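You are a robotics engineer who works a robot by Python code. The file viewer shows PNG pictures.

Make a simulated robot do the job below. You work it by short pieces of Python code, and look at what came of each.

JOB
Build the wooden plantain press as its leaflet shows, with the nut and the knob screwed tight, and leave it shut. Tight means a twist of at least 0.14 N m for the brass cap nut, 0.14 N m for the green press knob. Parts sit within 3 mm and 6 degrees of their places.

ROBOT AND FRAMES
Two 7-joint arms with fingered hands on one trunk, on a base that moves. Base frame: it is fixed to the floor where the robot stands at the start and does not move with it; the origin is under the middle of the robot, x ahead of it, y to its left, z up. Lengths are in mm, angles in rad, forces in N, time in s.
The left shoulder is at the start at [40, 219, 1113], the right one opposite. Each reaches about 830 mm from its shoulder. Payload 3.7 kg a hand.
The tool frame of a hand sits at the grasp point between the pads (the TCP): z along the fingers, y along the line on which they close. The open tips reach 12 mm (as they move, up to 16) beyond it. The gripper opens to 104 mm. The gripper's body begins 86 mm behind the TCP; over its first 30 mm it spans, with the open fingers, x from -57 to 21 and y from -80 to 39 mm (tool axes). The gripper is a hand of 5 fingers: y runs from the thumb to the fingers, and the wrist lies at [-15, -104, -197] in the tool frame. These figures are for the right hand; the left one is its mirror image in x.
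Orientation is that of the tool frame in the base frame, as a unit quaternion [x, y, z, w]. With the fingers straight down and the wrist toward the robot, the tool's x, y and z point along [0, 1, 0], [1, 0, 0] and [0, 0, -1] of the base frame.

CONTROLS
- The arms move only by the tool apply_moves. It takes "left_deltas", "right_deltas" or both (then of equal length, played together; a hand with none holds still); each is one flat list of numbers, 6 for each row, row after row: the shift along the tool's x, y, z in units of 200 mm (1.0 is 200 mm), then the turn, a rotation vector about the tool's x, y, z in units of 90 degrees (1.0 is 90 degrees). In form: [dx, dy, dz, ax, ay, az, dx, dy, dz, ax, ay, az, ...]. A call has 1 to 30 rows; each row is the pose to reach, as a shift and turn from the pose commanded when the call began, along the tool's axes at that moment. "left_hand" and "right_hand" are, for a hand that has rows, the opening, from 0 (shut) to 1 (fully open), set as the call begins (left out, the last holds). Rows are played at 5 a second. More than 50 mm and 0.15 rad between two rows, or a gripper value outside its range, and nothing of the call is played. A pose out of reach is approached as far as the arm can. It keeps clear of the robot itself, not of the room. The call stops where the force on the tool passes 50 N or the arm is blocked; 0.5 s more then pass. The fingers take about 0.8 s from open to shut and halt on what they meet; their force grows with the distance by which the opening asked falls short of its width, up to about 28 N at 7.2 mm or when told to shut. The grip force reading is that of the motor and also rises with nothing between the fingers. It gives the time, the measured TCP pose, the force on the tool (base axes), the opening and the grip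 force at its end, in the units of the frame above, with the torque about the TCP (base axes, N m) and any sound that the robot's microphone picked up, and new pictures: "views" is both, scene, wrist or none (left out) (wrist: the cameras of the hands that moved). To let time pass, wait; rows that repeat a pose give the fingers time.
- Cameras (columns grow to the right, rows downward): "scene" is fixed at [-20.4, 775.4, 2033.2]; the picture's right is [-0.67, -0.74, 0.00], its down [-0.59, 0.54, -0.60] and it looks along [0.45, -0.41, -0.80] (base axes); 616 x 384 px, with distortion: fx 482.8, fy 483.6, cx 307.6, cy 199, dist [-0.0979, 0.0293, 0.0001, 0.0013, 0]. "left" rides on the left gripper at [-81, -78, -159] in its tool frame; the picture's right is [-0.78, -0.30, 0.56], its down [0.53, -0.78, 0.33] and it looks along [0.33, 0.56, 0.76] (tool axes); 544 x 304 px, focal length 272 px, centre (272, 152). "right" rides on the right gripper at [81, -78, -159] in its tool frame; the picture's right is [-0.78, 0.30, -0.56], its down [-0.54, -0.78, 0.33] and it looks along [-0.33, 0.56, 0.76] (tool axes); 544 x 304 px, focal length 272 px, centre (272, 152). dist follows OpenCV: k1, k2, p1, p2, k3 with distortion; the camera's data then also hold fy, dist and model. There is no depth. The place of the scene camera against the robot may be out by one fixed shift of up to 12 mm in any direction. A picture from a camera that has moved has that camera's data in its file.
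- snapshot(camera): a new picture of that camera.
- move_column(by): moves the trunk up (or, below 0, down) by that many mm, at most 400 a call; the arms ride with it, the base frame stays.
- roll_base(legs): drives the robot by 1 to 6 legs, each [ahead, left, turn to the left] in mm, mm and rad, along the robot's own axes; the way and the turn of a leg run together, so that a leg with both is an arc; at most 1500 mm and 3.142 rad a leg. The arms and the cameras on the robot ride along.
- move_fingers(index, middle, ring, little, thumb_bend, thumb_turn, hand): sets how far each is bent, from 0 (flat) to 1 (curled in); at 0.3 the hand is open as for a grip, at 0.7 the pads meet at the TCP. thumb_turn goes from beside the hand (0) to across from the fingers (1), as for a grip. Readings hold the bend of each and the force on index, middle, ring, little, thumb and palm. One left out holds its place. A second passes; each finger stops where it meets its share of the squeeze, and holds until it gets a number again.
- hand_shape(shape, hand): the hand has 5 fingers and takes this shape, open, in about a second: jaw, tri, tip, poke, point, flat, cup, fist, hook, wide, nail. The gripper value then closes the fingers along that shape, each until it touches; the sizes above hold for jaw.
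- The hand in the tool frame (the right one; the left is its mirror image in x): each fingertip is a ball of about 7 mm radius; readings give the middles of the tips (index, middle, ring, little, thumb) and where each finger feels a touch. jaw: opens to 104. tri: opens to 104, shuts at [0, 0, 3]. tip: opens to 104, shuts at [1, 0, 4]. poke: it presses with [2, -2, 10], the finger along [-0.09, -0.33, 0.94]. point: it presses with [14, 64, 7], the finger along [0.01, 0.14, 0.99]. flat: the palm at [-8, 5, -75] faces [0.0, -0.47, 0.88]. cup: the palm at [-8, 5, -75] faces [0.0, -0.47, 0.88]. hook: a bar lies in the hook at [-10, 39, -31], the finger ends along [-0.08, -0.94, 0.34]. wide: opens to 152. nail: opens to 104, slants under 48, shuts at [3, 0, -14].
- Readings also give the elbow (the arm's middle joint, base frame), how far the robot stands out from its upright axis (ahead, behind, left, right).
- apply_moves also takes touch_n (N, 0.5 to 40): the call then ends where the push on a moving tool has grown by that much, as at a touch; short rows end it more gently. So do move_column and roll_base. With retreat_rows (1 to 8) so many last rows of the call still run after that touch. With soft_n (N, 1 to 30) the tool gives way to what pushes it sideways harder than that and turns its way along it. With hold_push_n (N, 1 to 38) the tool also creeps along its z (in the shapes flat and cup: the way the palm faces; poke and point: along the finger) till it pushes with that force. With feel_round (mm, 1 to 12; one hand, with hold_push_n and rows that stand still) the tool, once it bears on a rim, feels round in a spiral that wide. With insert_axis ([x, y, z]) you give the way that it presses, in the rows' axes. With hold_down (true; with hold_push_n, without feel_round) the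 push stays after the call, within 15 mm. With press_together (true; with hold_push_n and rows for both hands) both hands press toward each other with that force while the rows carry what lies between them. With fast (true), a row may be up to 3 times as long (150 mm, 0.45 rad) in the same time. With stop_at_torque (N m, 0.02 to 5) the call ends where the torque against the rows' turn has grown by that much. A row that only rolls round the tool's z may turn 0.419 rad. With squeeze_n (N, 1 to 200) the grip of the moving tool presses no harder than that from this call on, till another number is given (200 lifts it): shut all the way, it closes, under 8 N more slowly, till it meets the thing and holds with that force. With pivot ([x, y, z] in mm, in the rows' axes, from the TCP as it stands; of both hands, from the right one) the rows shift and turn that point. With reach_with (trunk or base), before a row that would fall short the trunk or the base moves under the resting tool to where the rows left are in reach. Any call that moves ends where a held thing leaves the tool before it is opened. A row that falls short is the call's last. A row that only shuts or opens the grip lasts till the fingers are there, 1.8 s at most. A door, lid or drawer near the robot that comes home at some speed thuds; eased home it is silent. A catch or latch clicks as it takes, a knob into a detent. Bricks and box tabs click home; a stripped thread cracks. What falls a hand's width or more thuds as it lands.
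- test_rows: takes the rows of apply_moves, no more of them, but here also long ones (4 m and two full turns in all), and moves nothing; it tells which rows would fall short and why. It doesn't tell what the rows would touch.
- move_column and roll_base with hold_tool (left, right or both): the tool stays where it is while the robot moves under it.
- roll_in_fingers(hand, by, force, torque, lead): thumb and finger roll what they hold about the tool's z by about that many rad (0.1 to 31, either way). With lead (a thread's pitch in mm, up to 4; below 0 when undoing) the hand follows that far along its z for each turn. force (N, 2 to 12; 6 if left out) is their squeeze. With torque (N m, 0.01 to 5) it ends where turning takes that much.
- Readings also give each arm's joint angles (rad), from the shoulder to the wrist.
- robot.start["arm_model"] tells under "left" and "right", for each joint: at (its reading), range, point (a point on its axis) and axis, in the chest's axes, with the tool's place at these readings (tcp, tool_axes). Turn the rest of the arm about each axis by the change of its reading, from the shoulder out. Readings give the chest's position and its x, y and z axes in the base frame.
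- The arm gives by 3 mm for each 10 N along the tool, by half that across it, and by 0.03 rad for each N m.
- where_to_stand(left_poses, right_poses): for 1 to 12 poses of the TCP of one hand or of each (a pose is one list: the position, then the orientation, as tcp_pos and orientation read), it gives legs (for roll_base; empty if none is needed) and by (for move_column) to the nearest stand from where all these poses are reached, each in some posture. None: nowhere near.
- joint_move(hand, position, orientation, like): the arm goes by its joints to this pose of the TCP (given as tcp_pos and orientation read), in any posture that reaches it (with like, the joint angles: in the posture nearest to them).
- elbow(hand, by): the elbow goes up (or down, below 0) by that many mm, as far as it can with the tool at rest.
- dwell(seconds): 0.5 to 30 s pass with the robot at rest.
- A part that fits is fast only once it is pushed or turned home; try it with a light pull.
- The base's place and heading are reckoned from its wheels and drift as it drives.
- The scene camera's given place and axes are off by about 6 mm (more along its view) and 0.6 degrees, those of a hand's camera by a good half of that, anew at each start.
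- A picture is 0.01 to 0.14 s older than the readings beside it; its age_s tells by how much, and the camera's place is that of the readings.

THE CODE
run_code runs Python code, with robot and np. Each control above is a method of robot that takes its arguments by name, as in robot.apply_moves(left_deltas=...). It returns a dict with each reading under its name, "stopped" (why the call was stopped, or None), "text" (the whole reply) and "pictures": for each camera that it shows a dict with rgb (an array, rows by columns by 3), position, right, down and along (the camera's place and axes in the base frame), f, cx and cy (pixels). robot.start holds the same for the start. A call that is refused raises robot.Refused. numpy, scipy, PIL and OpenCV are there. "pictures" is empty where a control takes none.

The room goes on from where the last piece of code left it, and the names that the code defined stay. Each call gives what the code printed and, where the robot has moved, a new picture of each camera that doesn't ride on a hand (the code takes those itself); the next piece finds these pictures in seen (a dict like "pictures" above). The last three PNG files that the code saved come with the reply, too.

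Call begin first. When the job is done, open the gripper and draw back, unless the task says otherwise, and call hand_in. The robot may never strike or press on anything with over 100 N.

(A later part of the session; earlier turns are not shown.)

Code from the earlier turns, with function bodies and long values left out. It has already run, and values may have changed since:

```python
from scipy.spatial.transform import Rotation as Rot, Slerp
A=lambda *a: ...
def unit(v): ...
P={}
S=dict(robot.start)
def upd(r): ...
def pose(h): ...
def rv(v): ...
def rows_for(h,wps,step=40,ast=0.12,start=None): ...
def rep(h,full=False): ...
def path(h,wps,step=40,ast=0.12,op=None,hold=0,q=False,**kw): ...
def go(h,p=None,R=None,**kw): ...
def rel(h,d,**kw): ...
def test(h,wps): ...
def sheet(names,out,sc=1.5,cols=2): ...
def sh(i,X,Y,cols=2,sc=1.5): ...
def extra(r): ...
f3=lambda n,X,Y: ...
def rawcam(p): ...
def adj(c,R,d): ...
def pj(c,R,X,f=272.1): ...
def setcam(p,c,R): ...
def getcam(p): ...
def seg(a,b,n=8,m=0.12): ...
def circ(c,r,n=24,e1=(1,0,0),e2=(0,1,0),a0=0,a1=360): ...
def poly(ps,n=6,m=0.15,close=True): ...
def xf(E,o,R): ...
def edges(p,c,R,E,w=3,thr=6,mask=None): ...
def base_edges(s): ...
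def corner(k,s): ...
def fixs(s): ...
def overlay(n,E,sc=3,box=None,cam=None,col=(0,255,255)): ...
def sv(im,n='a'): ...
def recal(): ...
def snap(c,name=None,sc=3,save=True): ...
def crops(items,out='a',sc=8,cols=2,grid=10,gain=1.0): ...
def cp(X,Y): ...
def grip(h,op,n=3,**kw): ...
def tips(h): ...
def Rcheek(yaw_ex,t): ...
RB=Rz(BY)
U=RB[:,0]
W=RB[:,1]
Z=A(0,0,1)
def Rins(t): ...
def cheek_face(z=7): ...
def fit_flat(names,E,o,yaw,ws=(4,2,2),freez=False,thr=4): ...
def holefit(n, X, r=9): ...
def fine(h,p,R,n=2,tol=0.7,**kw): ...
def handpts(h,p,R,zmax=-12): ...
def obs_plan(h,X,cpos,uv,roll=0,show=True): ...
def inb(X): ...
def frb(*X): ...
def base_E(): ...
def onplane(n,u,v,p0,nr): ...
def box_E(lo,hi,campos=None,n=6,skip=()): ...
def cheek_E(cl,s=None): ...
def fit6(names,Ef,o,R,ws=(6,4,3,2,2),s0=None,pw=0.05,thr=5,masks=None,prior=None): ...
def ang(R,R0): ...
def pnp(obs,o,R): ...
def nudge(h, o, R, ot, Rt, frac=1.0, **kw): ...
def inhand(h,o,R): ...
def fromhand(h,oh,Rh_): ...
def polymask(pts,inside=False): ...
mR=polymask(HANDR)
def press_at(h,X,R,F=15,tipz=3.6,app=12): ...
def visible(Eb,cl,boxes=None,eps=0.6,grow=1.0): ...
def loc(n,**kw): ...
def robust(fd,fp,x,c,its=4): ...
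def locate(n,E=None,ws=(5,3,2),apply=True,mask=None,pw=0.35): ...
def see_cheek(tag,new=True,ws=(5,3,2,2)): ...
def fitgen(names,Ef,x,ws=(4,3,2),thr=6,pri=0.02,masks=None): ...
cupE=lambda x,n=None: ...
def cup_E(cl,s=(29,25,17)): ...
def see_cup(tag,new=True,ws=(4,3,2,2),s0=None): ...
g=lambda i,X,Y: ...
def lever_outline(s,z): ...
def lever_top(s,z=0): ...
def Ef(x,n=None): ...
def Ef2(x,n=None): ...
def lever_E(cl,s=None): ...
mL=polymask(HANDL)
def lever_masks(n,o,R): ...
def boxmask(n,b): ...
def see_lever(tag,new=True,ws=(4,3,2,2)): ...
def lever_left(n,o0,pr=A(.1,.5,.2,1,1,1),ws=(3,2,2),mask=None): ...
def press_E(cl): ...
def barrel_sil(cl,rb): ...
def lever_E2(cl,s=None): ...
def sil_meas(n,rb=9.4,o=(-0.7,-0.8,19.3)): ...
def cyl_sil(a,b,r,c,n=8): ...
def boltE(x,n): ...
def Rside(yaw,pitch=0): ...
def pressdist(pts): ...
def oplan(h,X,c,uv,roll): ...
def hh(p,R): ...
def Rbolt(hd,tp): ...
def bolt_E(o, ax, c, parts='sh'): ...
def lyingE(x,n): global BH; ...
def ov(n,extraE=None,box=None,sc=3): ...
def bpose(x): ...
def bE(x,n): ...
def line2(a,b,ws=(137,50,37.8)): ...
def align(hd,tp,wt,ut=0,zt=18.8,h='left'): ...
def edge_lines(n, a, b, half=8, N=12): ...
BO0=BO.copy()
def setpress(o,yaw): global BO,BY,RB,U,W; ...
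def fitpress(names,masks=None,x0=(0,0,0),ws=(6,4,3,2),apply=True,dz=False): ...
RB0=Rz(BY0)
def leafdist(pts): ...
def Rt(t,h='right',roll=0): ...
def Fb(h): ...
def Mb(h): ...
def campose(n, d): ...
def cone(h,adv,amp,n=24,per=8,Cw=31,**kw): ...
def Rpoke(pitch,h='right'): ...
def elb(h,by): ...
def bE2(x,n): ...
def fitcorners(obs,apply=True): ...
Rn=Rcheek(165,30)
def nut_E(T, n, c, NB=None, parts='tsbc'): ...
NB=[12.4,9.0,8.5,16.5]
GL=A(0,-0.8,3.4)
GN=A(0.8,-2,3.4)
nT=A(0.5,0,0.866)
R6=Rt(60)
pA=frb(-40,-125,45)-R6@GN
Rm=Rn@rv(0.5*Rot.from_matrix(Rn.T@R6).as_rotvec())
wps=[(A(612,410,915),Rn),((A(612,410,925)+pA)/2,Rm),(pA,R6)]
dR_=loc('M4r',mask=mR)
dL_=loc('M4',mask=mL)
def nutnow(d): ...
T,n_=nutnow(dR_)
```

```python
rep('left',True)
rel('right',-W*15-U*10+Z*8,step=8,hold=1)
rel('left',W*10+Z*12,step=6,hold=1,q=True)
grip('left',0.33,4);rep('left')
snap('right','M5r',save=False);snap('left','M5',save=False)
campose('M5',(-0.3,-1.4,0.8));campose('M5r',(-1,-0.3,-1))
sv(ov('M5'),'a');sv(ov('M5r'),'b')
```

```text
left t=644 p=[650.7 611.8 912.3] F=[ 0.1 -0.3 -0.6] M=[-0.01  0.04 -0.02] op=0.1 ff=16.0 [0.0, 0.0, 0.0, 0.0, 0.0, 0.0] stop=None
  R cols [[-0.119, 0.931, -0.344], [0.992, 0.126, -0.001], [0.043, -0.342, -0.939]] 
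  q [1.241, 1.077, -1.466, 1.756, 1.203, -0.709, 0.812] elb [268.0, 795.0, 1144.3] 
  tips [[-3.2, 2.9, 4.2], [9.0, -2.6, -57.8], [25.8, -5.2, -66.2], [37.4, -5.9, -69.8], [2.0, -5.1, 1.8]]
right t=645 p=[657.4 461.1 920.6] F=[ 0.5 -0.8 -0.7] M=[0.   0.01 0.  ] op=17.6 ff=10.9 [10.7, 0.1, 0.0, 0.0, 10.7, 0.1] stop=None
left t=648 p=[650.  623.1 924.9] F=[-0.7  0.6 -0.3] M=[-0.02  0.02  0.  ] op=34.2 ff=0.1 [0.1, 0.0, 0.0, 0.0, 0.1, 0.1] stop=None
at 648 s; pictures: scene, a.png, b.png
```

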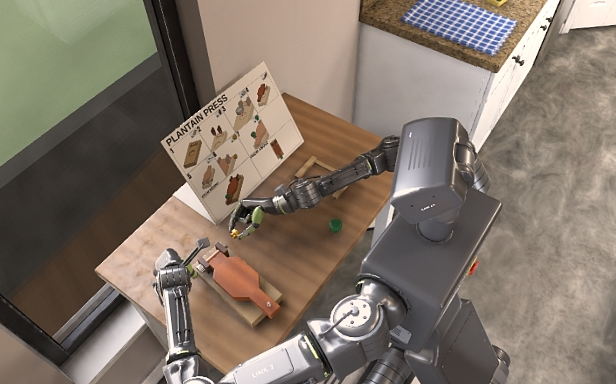

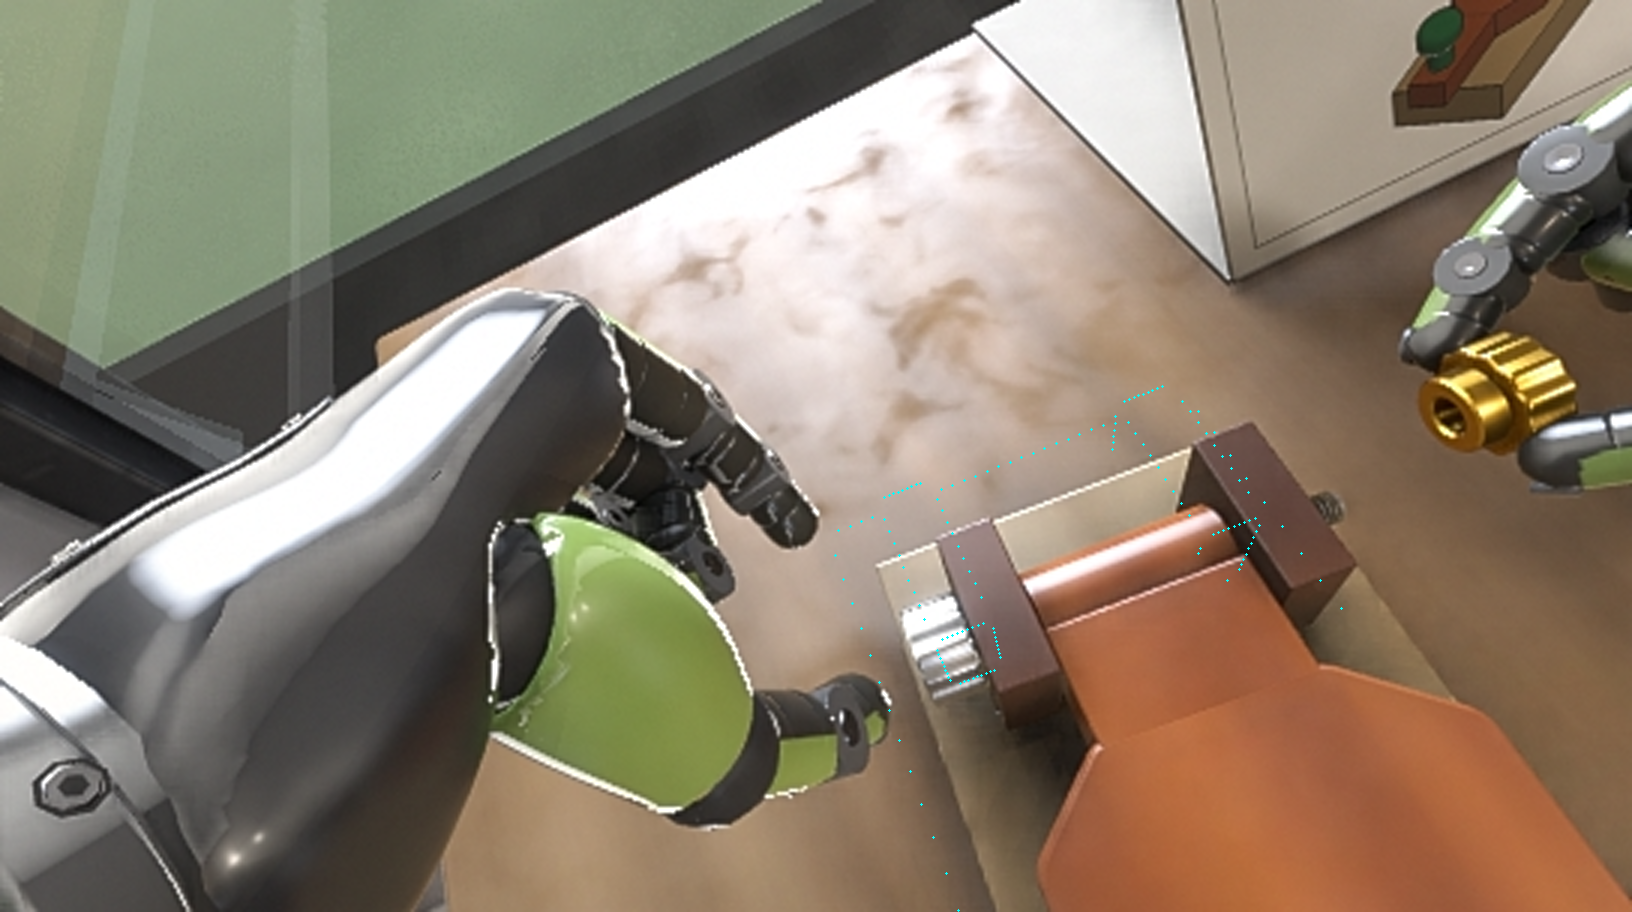

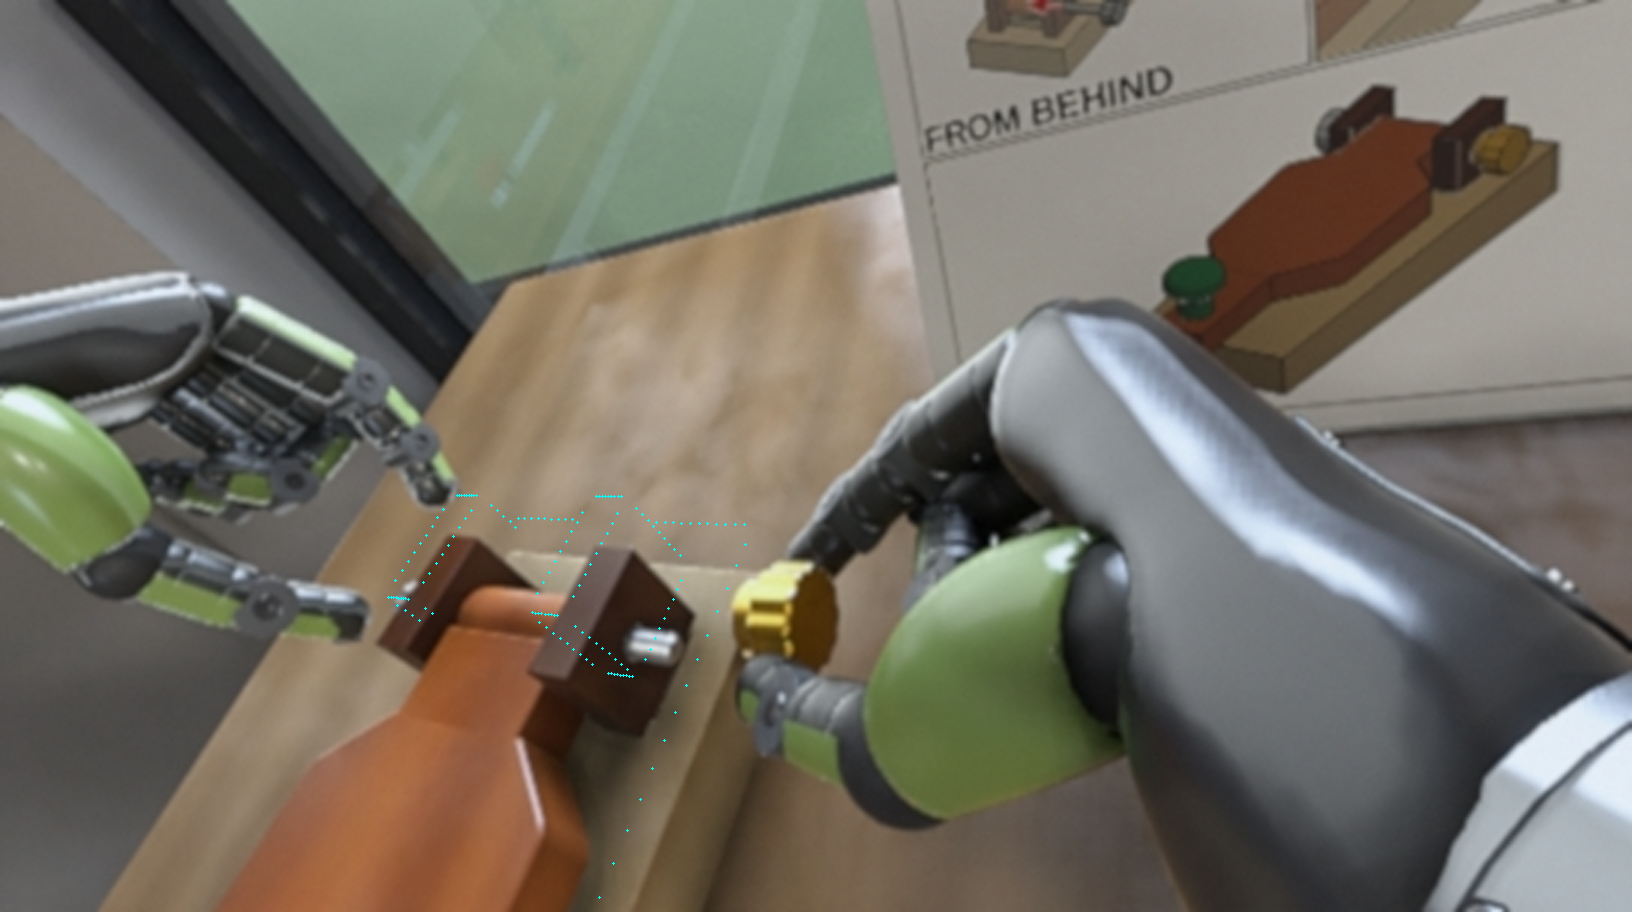

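```python
fitcorners([(f3('M5',938,540),(19.2,37.8,36.5)),(f3('M5',1252,422),(19.2,-37.8,36.5)),(f3('M5',1355,565),(-19.2,-37.8,36.5)),(f3('M5',878,567),(35.3,55.2,0)),(f3('M5r',630,549),(19.2,-37.8,36.5)),(f3('M5r',531,672),(-19.2,-24.3,36.5)),(f3('M5r',470,537),(19.2,24.3,36.5))])
fitpress(['M5','M5r'],{'M5r':mR,'M5':mL},ws=(4,3,2))
dR_=loc('M5r',mask=mR);dL_=loc('M5',mask=mL)
print('press centre moved',(frb(-86,0,0)-(BO0+RB0@A(-86,0,0))).round(1))
T,n_=nutnow(dR_)
crops([('M5',497,132,40,30,nut_E(T,n_,getcam('M5')[0])),('M5r',262,207,40,30,nut_E(T,n_,getcam('M5r')[0]))],sc=10,cols=2,gain=1.2)
```

```text
[-16.28  -9.99  -0.37] [ 0.4 -0.2 -0.7 -1.   1.2 -0.6 -0.1  0.3 -0.5 -0.8 -3.   0.3  1.5  0.2]
fitgen [ 0.49  0.41 -2.8 ] med 0.58 inl 140/268
press [640.72 554.14 889.34] 4.863998516523827
locate M5r [-2.45 -2.97  0.32 -2.16  1.66  2.08] med 0.34 inl 95/138 origin shift [-0.98 -1.43 -1.44]
locate M5 [ 0.06  1.03  1.83  0.32 -0.79 -0.15] med 0.36 inl 93/152 origin shift [-0.67 -0.85  1.99]
press centre moved [-23.4 -11.1   0. ]
at 648 s; pictures: a.png
```

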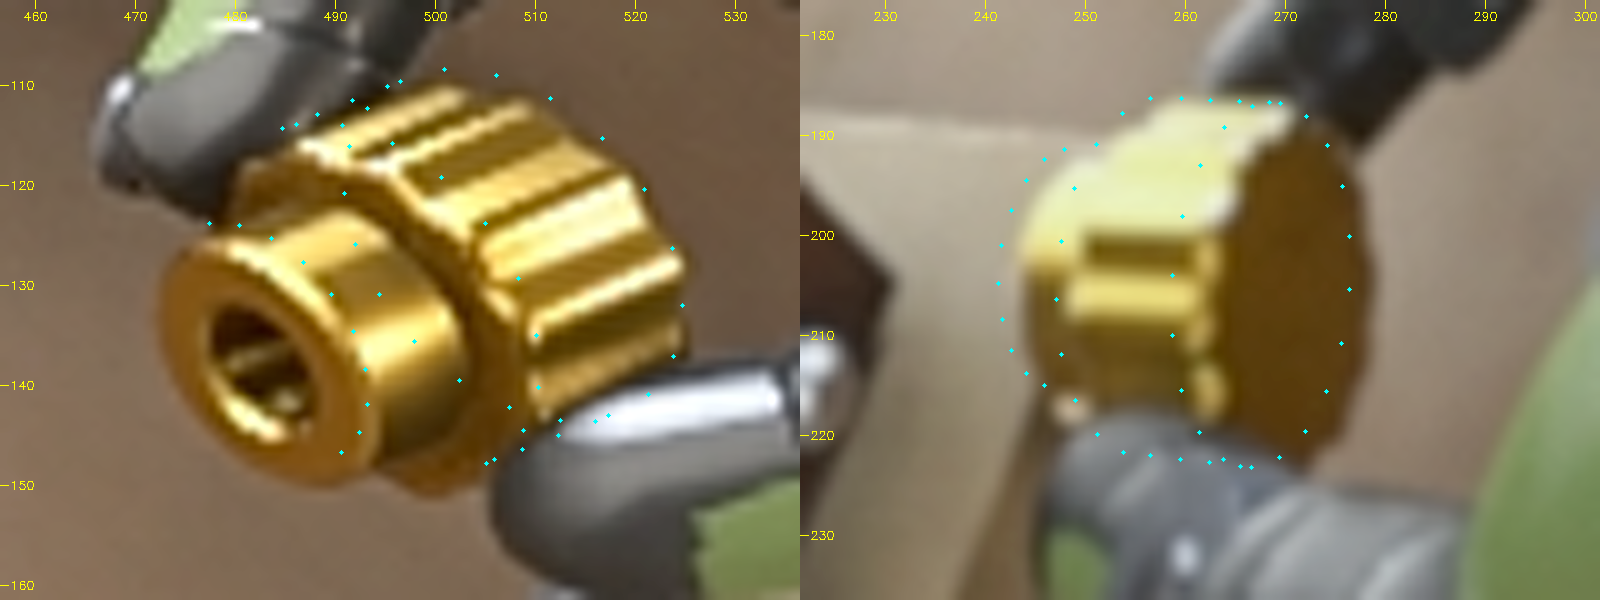

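```python
RL=Rt(15,'left')
def lmid(d): return (inb(tips('left'))[[0,4]]-d).mean(0)+A(0,1.7,0)
p,R=pose('left');tgt=frb(*(A(0,55,32)+dL_-A(0,1.7,0)))-RL@GL
go('left',tgt,RL,step=5,hold=2,q=True)
snap('left','M6',save=False);dL_=loc('M6',mask=mL);print(lmid(dL_))
rel('left',RB@(A(0,48.5,18.6)-lmid(dL_)),step=1.5,hold=2,touch_n=2)
snap('left','M6',save=False);dL_=loc('M6',mask=mL);print(lmid(dL_))
crops([('M6',290,200,70,50,np.vstack([tips('left')[[0,4]]-RB@dL_,bolt_E(frb(0,44.8,18.8),-W,getcam('M6')[0],'he')[:,:3]]))],sc=10,cols=1,gain=1.3)
```

```text
locate M6 [-0.72  1.58  0.54  0.66 -0.66 -0.35] med 0.18 inl 110/143 origin shift [ 0.04 -1.57  0.69]
[-1.36 56.07 33.54]
left t=652 p=[638.3 598.7 910.4] F=[ 0.9 -1.   0.3] M=[-0.02  0.01  0.  ] op=34.2 ff=0.1 [0.0, 0.0, 0.0, 0.1, 0.0, 0.1] stop=None
locate M6 [-0.03  1.07  1.4   1.47 -0.8  -0.44] med 0.16 inl 97/116 origin shift [-1.07 -0.68  1.18]
[ 1.48 46.   17.14]
at 652 s; pictures: scene, a.png
```

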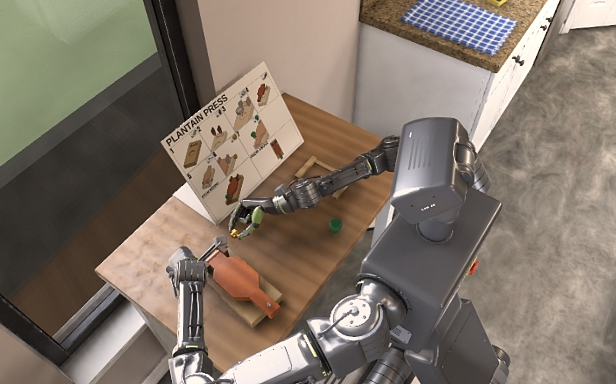

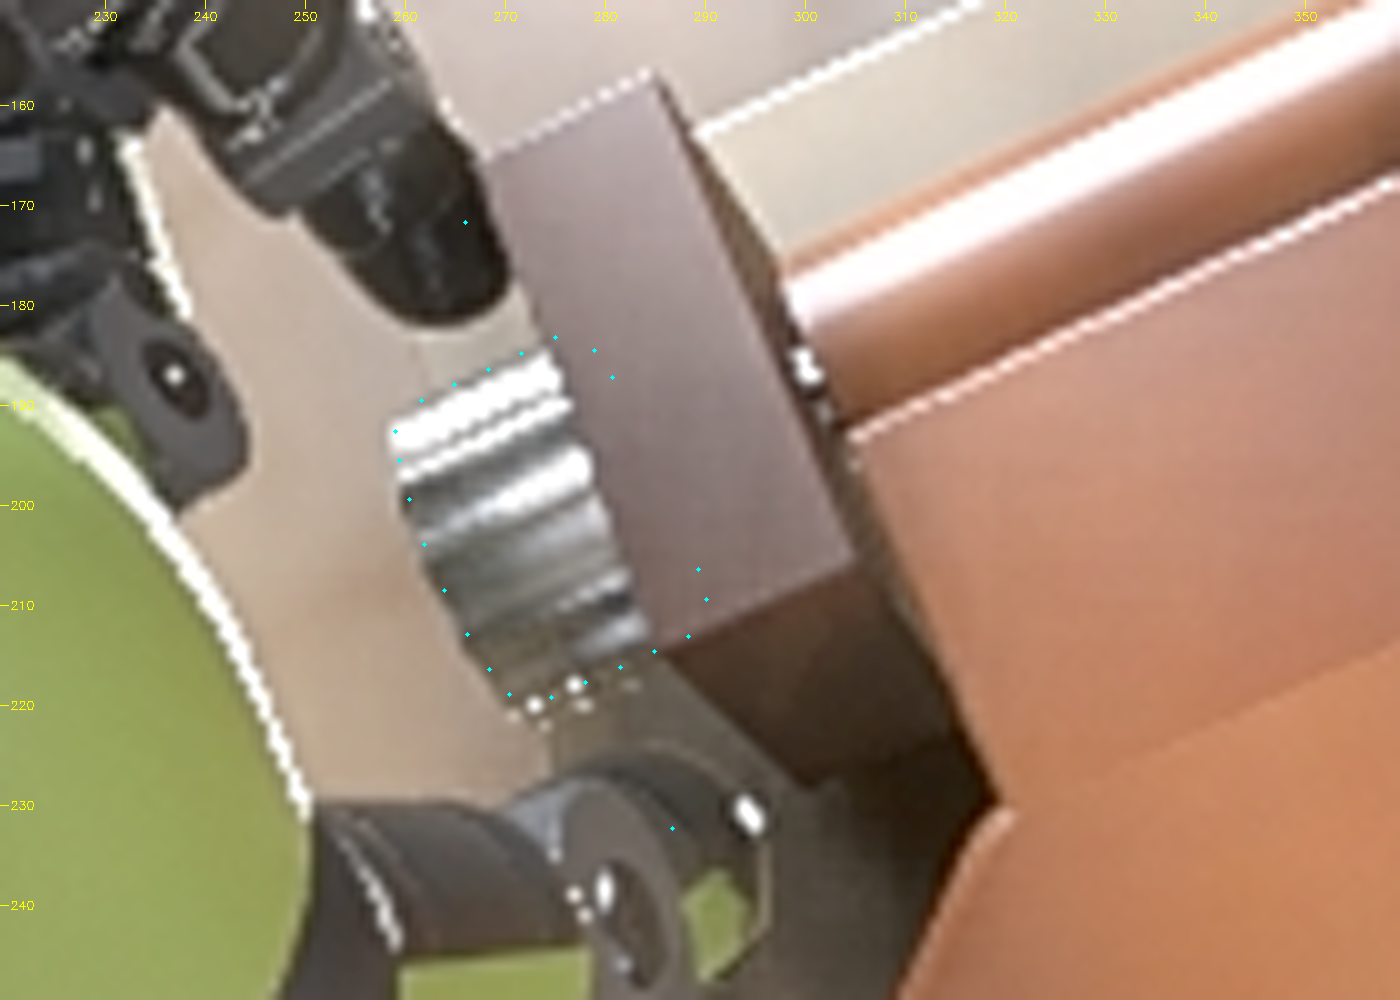

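```python
rel('left',RB@A(-0.5,0.7,1.0),step=1,hold=1,q=True)
grip('left',0,6,squeeze_n=7);print(S['left_fingertips'][0],S['left_fingertips'][4],Fb('left'),Mb('left'))
snap('left','M7',save=False)
for i in range(2):
    upd(robot.dwell(seconds=2.0));print(S['left_fingertips'][0],S['left_fingertips'][4],Fb('left'),Mb('left'),S['left_finger forces'])
snap('left','M8',save=False)
crops([('M7',290,200,50,40),('M8',290,200,50,40)],sc=8,cols=2,gain=1.3)
```

```text
[0.4, 15.7, 5.4] [-0.3, -16.4, 3.3] [-0.7 -0.2  0.1] [ 0.03 -0.01 -0.01]
[0.4, 15.7, 5.4] [-0.3, -16.4, 3.3] [-0.2  0.2  0.2] [0.   0.01 0.  ] [6.1, 0.0, 0.0, 0.1, 6.7, 0.0]
[0.4, 15.7, 5.4] [-0.3, -16.4, 3.3] [-0.6  0.1  0.3] [ 0.03 -0.    0.02] [6.0, 0.0, 0.0, 0.1, 6.5, 0.0]
at 660 s; pictures: scene, a.png
```

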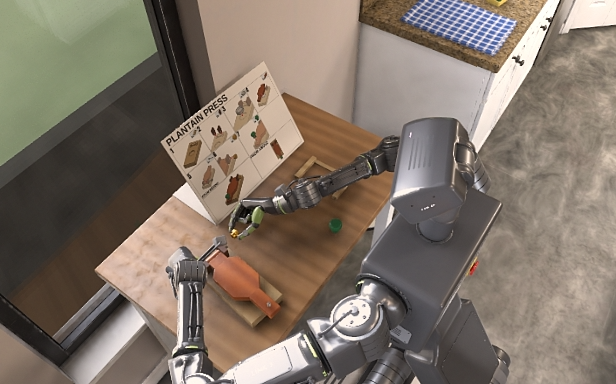

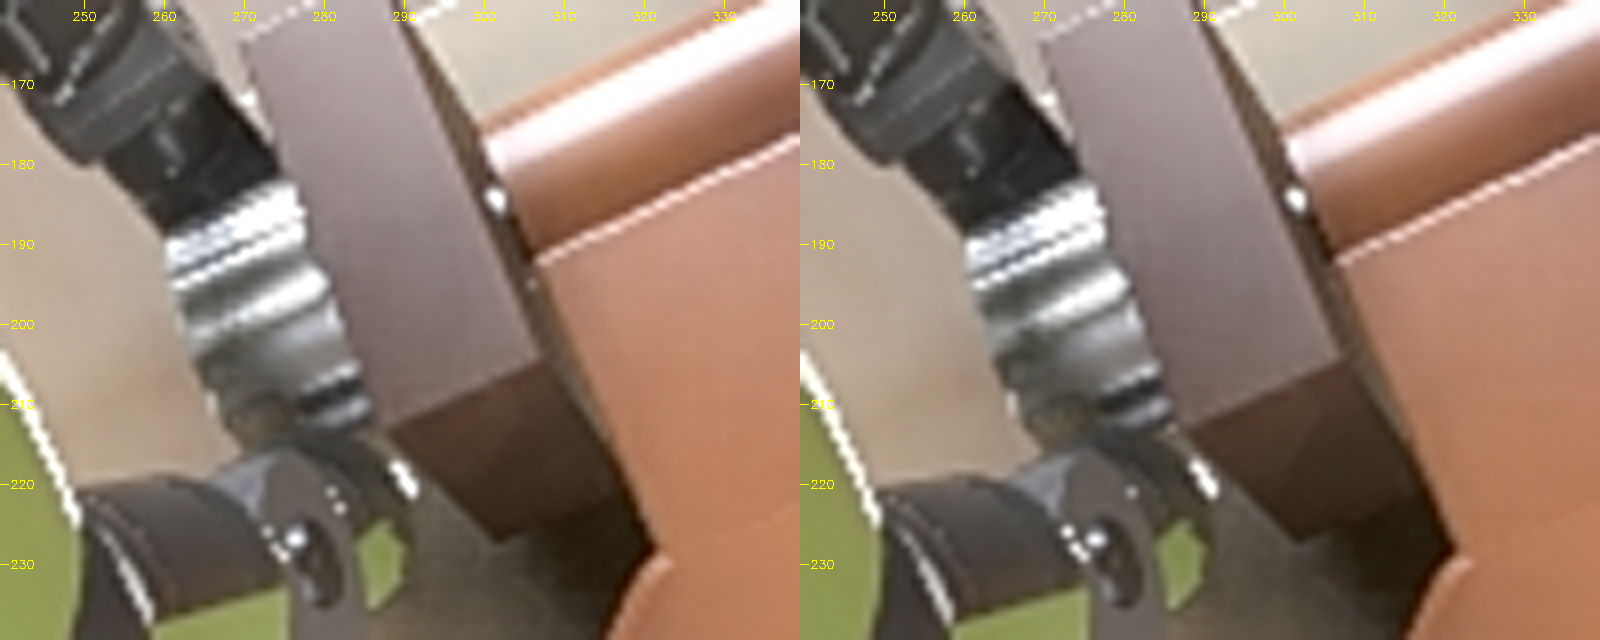

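```python
def screw(h,ang,adv=0,C=None,ast=0.05,hold=0,**kw):
    # turn the hand about the hinge axis (right-handed about +W), advancing along +W
    p,R=pose(h);C=frb(0,0,18.8) if C is None else C;n=max(1,int(np.ceil(abs(np.radians(ang))/ast)));wps=[]
    for i in range(1,n+1):
        dR=rv(W*np.radians(ang)*i/n);wps.append((C+dR@(p-C)+W*adv*i/n,dR@R))
    return path(h,wps,ast=0.149,hold=hold,**kw)
snap('right','M8r',save=False)
rel('left',W*3,step=0.5,hold=3);print(Fb('left'),S['left_fingertips'][0],S['left_fingertips'][4])
snap('right','M9r',save=False);snap('left','M9',save=False)
rel('left',-W*3,step=0.5,hold=1,q=True)
Cl=tips('left')[[0,4]].mean(0)
screw('left',-12,C=Cl,ast=0.03,hold=3,stop_at_torque=0.08);print(Fb('left'),Mb('left'),S['left_fingertips'][0],S['left_fingertips'][4])
snap('left','M10',save=False)
crops([('M8r',205,210,35,28),('M9r',205,210,35,28),('M9',290,200,35,28),('M10',280,200,35,28)],sc=10,cols=2,gain=1.3)
```

```text
left t=662 p=[636.9 602.4 910.4] F=[-0.8  0.   0.6] M=[-0.02  0.02  0.02] op=19.2 ff=7.0 [6.0, 0.0, 0.0, 0.0, 6.7, 0.0] stop=None
[-0.8  0.1  0.6] [0.4, 15.7, 5.4] [-0.3, -16.4, 3.3]
left t=665 p=[636.1 599.  910.5] F=[-1.1  1.8  0.3] M=[0.02 0.01 0.02] op=18.9 ff=7.4 [6.2, 0.1, 0.0, 0.0, 6.7, 0.1] stop=None
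[-0.9  1.9  0.3] [0.02 0.01 0.02] [0.4, 15.7, 5.4] [-0.3, -16.4, 3.3]
at 666 s; pictures: scene, a.png
```

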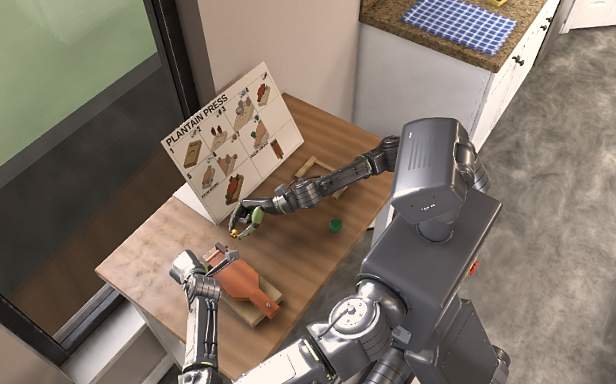

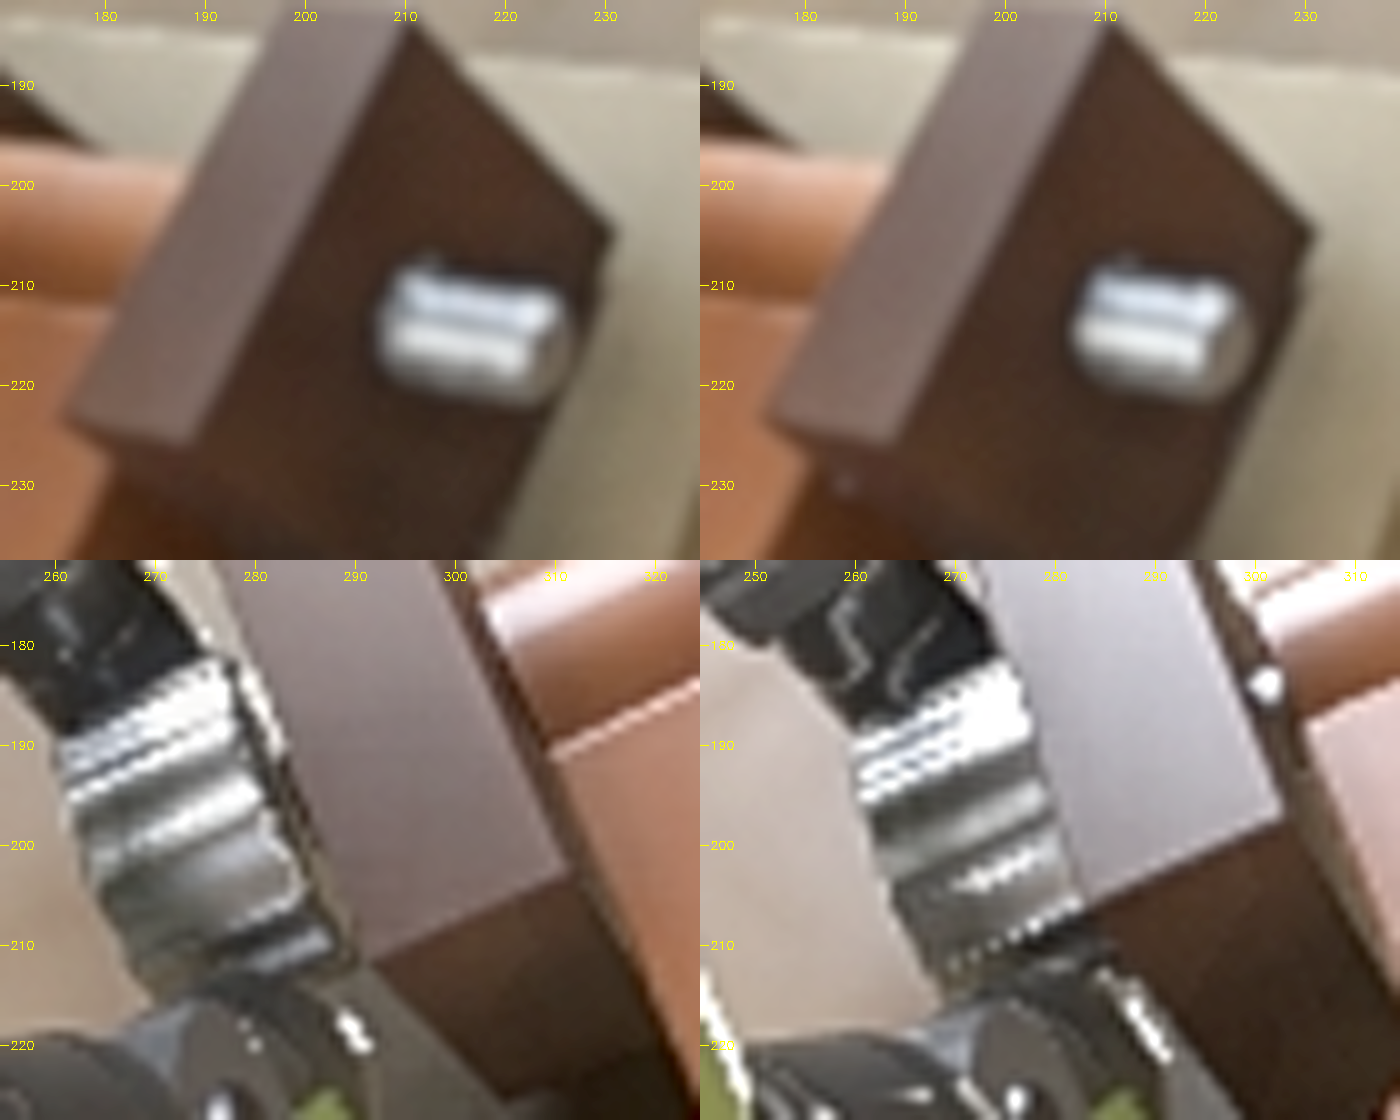

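```python
screw('left',12,adv=0.3,C=tips('left')[[0,4]].mean(0),ast=0.04,hold=1);print(Fb('left'))
snap('right','M11r',save=False);snap('left','M11',save=False)
campose('M11',(-0.6,-1.0,1.2));campose('M11r',(-1,-1.2,-1.2))
fitpress(['M11','M11r'],{'M11r':mR,'M11':mL},ws=(4,3,2))
dR_=loc('M11r',mask=mR);dL_=loc('M11',mask=mL)
R6=Rt(60);GN=A(0.0,-2,2.2)
go('right',frb(*(A(0,-72,19)+dR_))-R6@GN,R6,step=5,hold=2);rep('right',True)
snap('right','M12r',save=False);snap('left','M12',save=False)
dR_=loc('M12r',mask=mR);dL_=loc('M12',mask=mL)
T,n_=nutnow(dR_);print(inb(T),RB.T@n_)
axp=A([frb(0,w,18.6) for w in (-37.8,-50.8,-55,-60,-65,-70,-75,-80)])
def nutpts(n,T,n_):
    c=getcam(n)[0];v=unit((c-T)-n_*((c-T)@n_));s=np.cross(n_,v)
    if P[n]['hand']=='left': return np.vstack([circ(T+n_*NB[3],NB[2],16,v,s),circ(T+n_*NB[3],4.2,8,v,s),circ(T,NB[0],10,v,s,-80,95)])[:,:3]
    return nut_E(T,n_,c)[:,:3]
crops([('M12',425,130,45,35,np.vstack([axp,nutpts('M12',T,n_)])),('M12r',245,205,45,35,np.vstack([axp,nutpts('M12r',T,n_)]))],sc=9,cols=2,gain=1.3)
```

```text
left t=667 p=[637.5 600.3 911.2] F=[-1.1 -0.5 -0.1] M=[0. 0. 0.] op=18.9 ff=6.5 [5.9, 0.1, 0.0, 0.0, 6.8, 0.1] stop=None
[-1.1 -0.4 -0.1]
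fitgen [ 0.55 -0.08 -0.49] med 0.53 inl 134/256
press [641.27 554.11 889.34] 4.7023124870811035
locate M11r [-2.92 -3.    0.86 -1.51  1.15  1.38] med 0.40 inl 86/146 origin shift [-1.36 -2.36 -1.61]
locate M11 [-0.03  1.47  2.07  0.78 -0.25  0.16] med 0.20 inl 98/128 origin shift [-0.53 -0.87  2.16]
right t=669 p=[648.1 479.  909.3] F=[ 0.4  0.6 -0.4] M=[-0.01  0.   -0.03] op=16.9 ff=11.3 [10.8, 0.0, 0.0, 0.1, 10.7, 0.0] stop=None
right t=669 p=[648.1 479.  909.3] F=[ 0.4  0.6 -0.4] M=[-0.01  0.   -0.03] op=16.9 ff=11.3 [10.8, 0.0, 0.0, 0.1, 10.7, 0.0] stop=None
  R cols [[-0.039, 0.499, 0.866], [0.997, 0.079, -0.0], [-0.068, 0.863, -0.501]] 
  q [0.791, 0.421, -1.264, 1.758, 0.113, -0.661, 2.082] elb [495.5, 3.3, 993.4] 
  tips [[1.4, 13.6, 3.8], [-7.8, -2.3, -59.7], [-24.8, -3.5, -65.1], [-36.9, -5.5, -69.9], [-0.1, -18.7, 2.8]]
locate M12r [-2.19 -1.75  0.43 -1.17  2.12  0.68] med 0.40 inl 78/134 origin shift [-0.92 -0.83 -0.4 ]
locate M12 [-0.05  1.58  2.08  0.91 -0.34  0.35] med 0.21 inl 100/130 origin shift [-0.54 -0.98  2.18]
[ -0.44 -77.17  19.27] [ 0.  1. -0.]
at 669 s; pictures: scene, a.png
```

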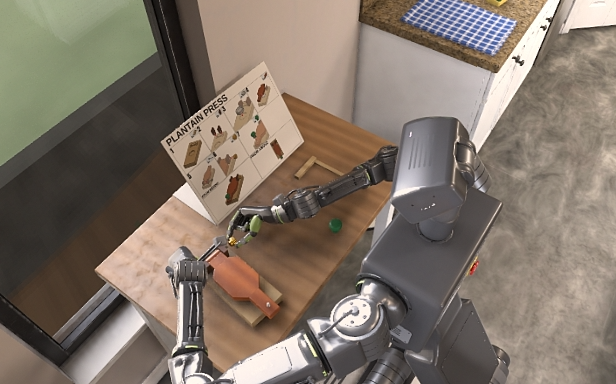

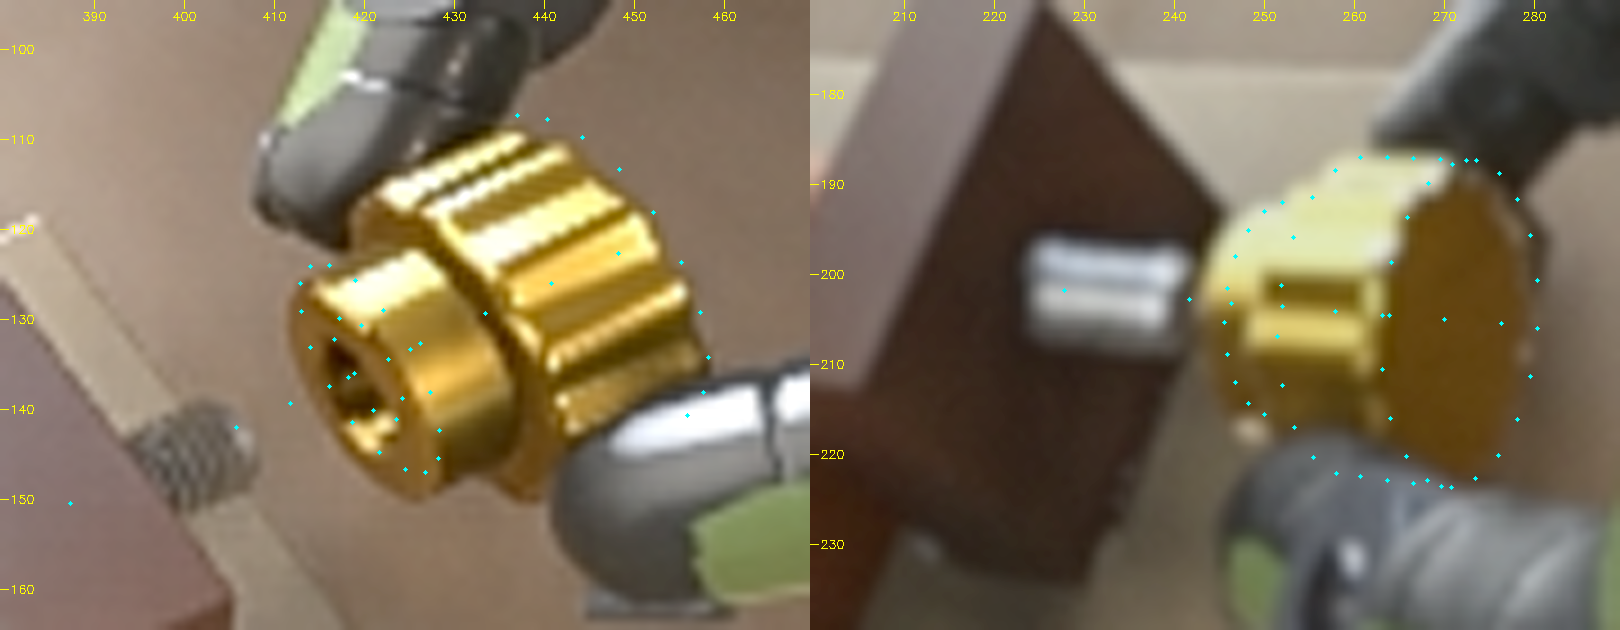

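```python
def lC(): return tips('left')[[0,4]].mean(0)
rel('right',W*4,step=1,hold=1,q=True)
snap('right','M13r',save=False)
screw('left',-18,C=lC(),ast=0.05,hold=2);print(Fb('left'))
snap('left','M13',save=False)
screw('left',40,C=lC(),ast=0.05,hold=2);print(Fb('left'),inb(tips('left'))[[0,4]]);rep('left',True)
snap('left','M14',save=False);snap('right','M14r',save=False)
for n in ('M13','M14'): loc(n,mask=mL)
for n in ('M13r','M14r'): dR_=loc(n,mask=mR)
cc=[pj(*getcam(n),frb(0,-55,18.6)[None])[0] for n in ('M13','M14')]
crops([('M13',cc[0][0]+5,cc[0][1]-3,32,26,axp),('M14',cc[1][0]+5,cc[1][1]-3,32,26,axp),('M13r',250,205,32,26,axp),('M14r',250,205,32,26,axp)],sc=12,cols=2,gain=1.3,grid=5)
```

```text
left t=672 p=[635.7 601.3 912.2] F=[ 0.4 -1.   0.1] M=[0. 0. 0.] op=18.8 ff=7.2 [6.4, 0.0, 0.0, 0.0, 6.4, 0.0] stop=None
[ 0.3 -1.   0.1]
left t=675 p=[638.6 600.  910.8] F=[-1.3  0.3  0.9] M=[ 0.01 -0.02 -0.01] op=18.9 ff=6.9 [5.7, 0.0, 0.0, 0.0, 6.8, 0.0] stop=None
[-1.3  0.4  0.9] [[ 13.65  44.92  10.64]
 [-15.27  44.86  24.74]]
left t=675 p=[638.6 600.  910.8] F=[-1.3  0.3  0.9] M=[ 0.01 -0.02 -0.01] op=18.9 ff=6.9 [5.7, 0.0, 0.0, 0.0, 6.8, 0.0] stop=None
  R cols [[-0.173, 0.955, -0.239], [0.924, 0.074, -0.376], [-0.341, -0.286, -0.895]] 
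  q [1.384, 0.873, -1.518, 1.517, 1.504, -1.129, 0.634] elb [332.9, 764.8, 1157.2] 
  tips [[0.4, 15.7, 5.4], [8.3, -1.8, -57.7], [24.7, -5.2, -64.5], [37.0, -4.8, -70.1], [-0.3, -16.4, 3.3]]
locate M13 [-0.61  1.47  0.76  1.98 -0.66 -0.1 ] med 0.24 inl 60/80 origin shift [-0.93 -1.12  0.3 ]
locate M14 [-1.01  0.04  0.91 -0.37 -0.68  0.25] med 0.31 inl 89/118 origin shift [-0.52 -1.59  0.72]
locate M13r [-2.98 -2.28 -0.16 -0.89  2.17  1.99] med 0.36 inl 76/132 origin shift [-1.12 -1.39 -1.78]
locate M14r [-3.33 -1.93  0.71 -2.22  2.13  1.52] med 0.42 inl 75/134 origin shift [-0.21 -2.   -0.53]
at 675 s; pictures: scene, a.png
```

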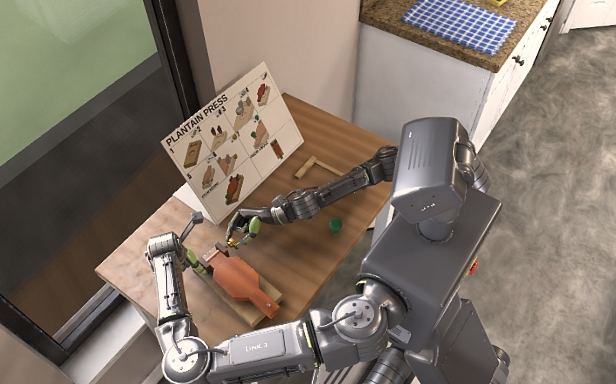

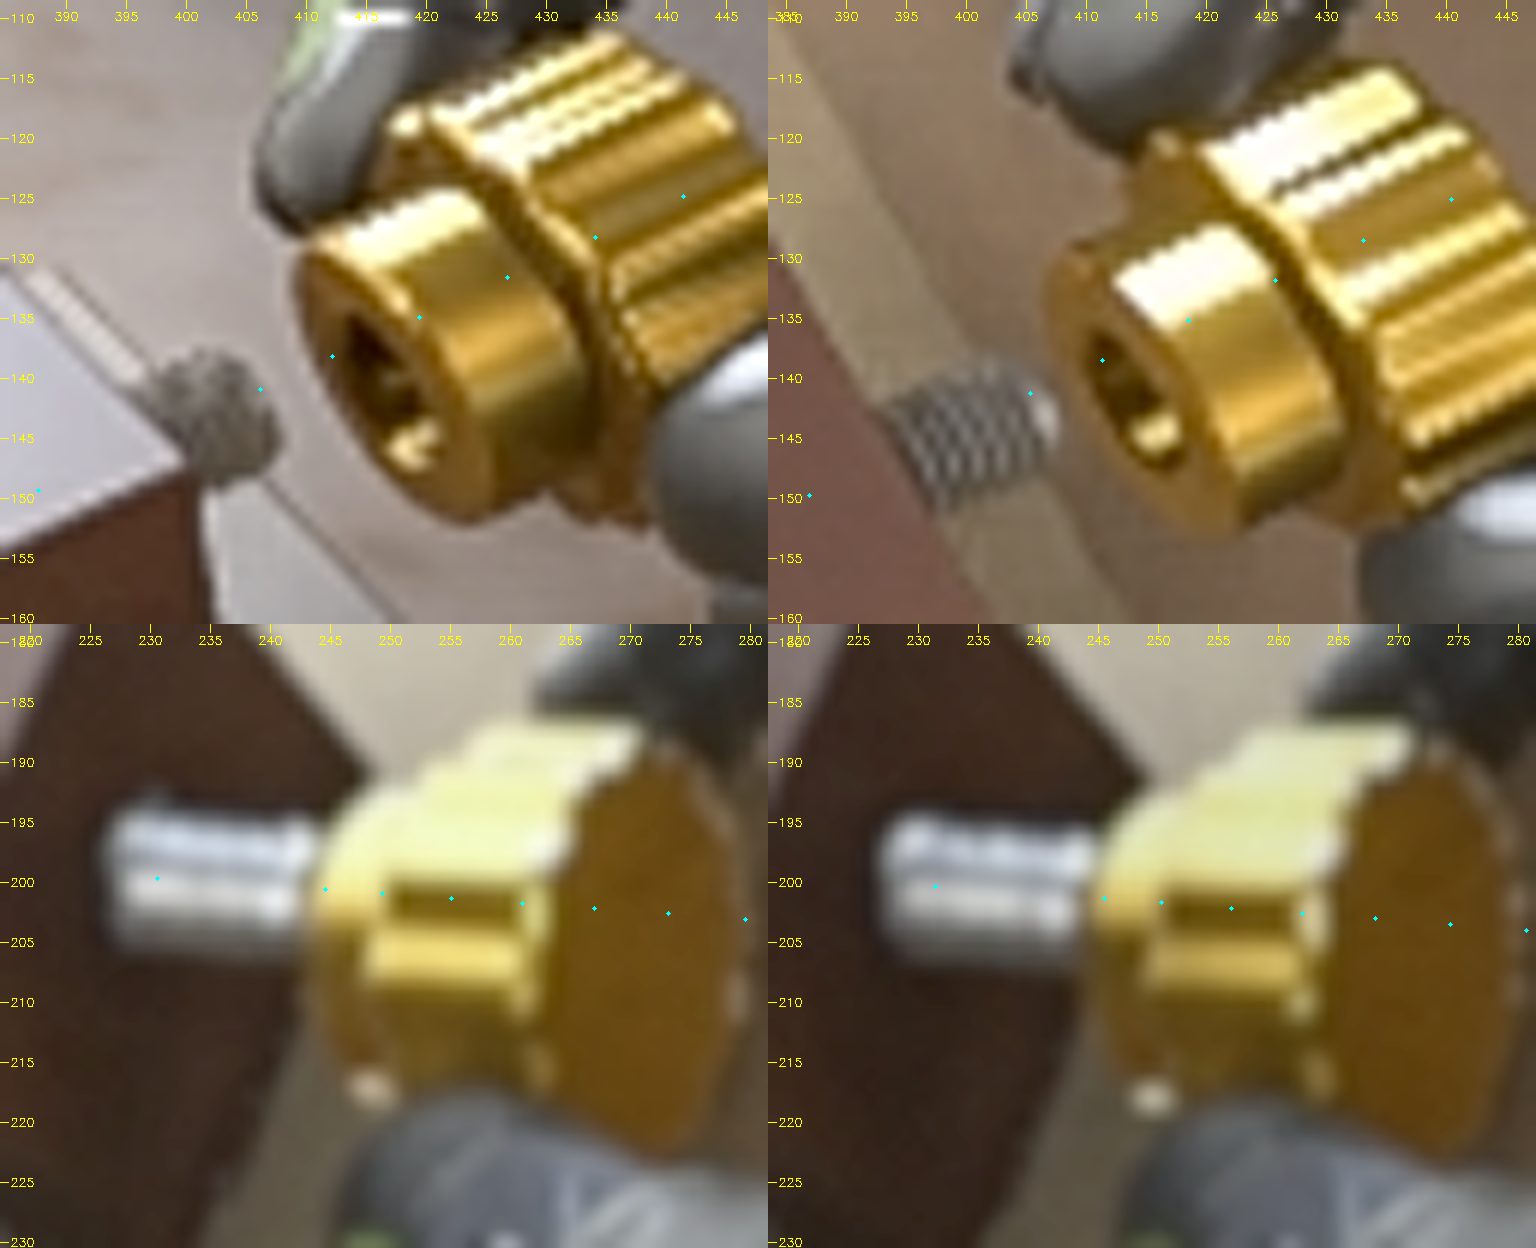

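```python
rel('right',RB@A(1.0,3.5,1.7),step=1,hold=2)
snap('left','M15',save=False);snap('right','M15r',save=False)
loc('M15',mask=mL);dR_=loc('M15r',mask=mR)
crops([('M15',414,137,32,26,axp),('M15r',250,205,32,26,axp)],sc=12,cols=2,gain=1.3,grid=5)
```

```text
right t=677 p=[647.  483.6 911.3] F=[-0.2 -0.3 -1.1] M=[0.02 0.03 0.03] op=16.9 ff=11.0 [10.7, 0.0, 0.0, 0.0, 10.6, 0.0] stop=None
locate M15 [-1.12 -0.05  0.89 -0.44 -0.48  0.4 ] med 0.27 inl 78/114 origin shift [-0.52 -1.56  0.67]
locate M15r [-2.62 -1.39  0.22 -0.48  2.67  0.09] med 0.45 inl 67/126 origin shift [-0.99 -0.72 -0.44]
at 677 s; pictures: scene, a.png
```

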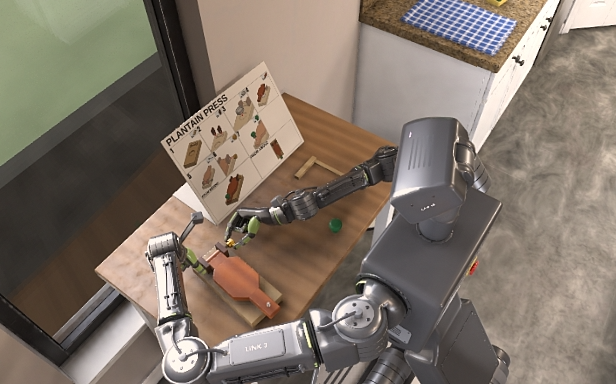

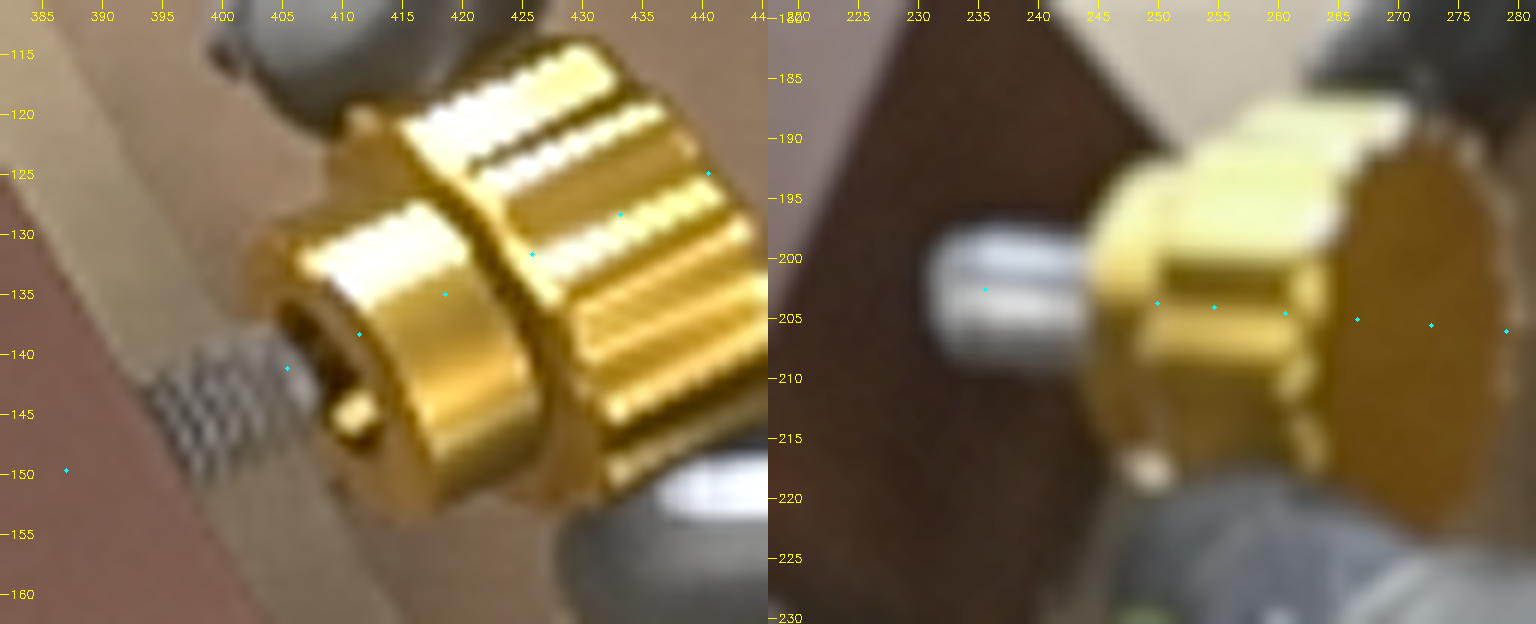

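```python
p1=pose('right')[0]
r=rel('right',W*9,step=0.4,touch_n=2.5)
print(inb(pose('right')[0])-inb(p1),Fb('right'),Fb('left'),S['right_fingertips'][0],S['right_fingertips'][4])
snap('left','M16',save=False);snap('right','M16r',save=False)
crops([('M16',414,137,32,26),('M16r',250,205,32,26),('M15',280,200,32,26),('M16',280,200,32,26)],sc=12,cols=2,gain=1.3,grid=5)
```

```text
>> stopped in row 19 (right hand): the force on the tool changed by as much as was asked; the commanded pose now lies on the row's line, as far along as the tool got
right t=681 p=[647.3 493.5 911.5] F=[-0.7 -0.1 -2.6] M=[ 0.   -0.01  0.  ] op=16.9 ff=11.5 [10.7, 0.1, 0.0, 0.0, 10.2, 0.0] stop=stopped in row 19 (right hand): the force on the tool changed by as much as was asked; the commanded pose now lies on the row's line, as far along as the tool got
[1.11 9.84 0.2 ] [-0.7 -0.  -2.6] [-1.3 -0.4 -0.6] [-0.2, 15.8, 3.8] [0.7, -17.9, 2.5]
at 681 s; pictures: scene, a.png
```

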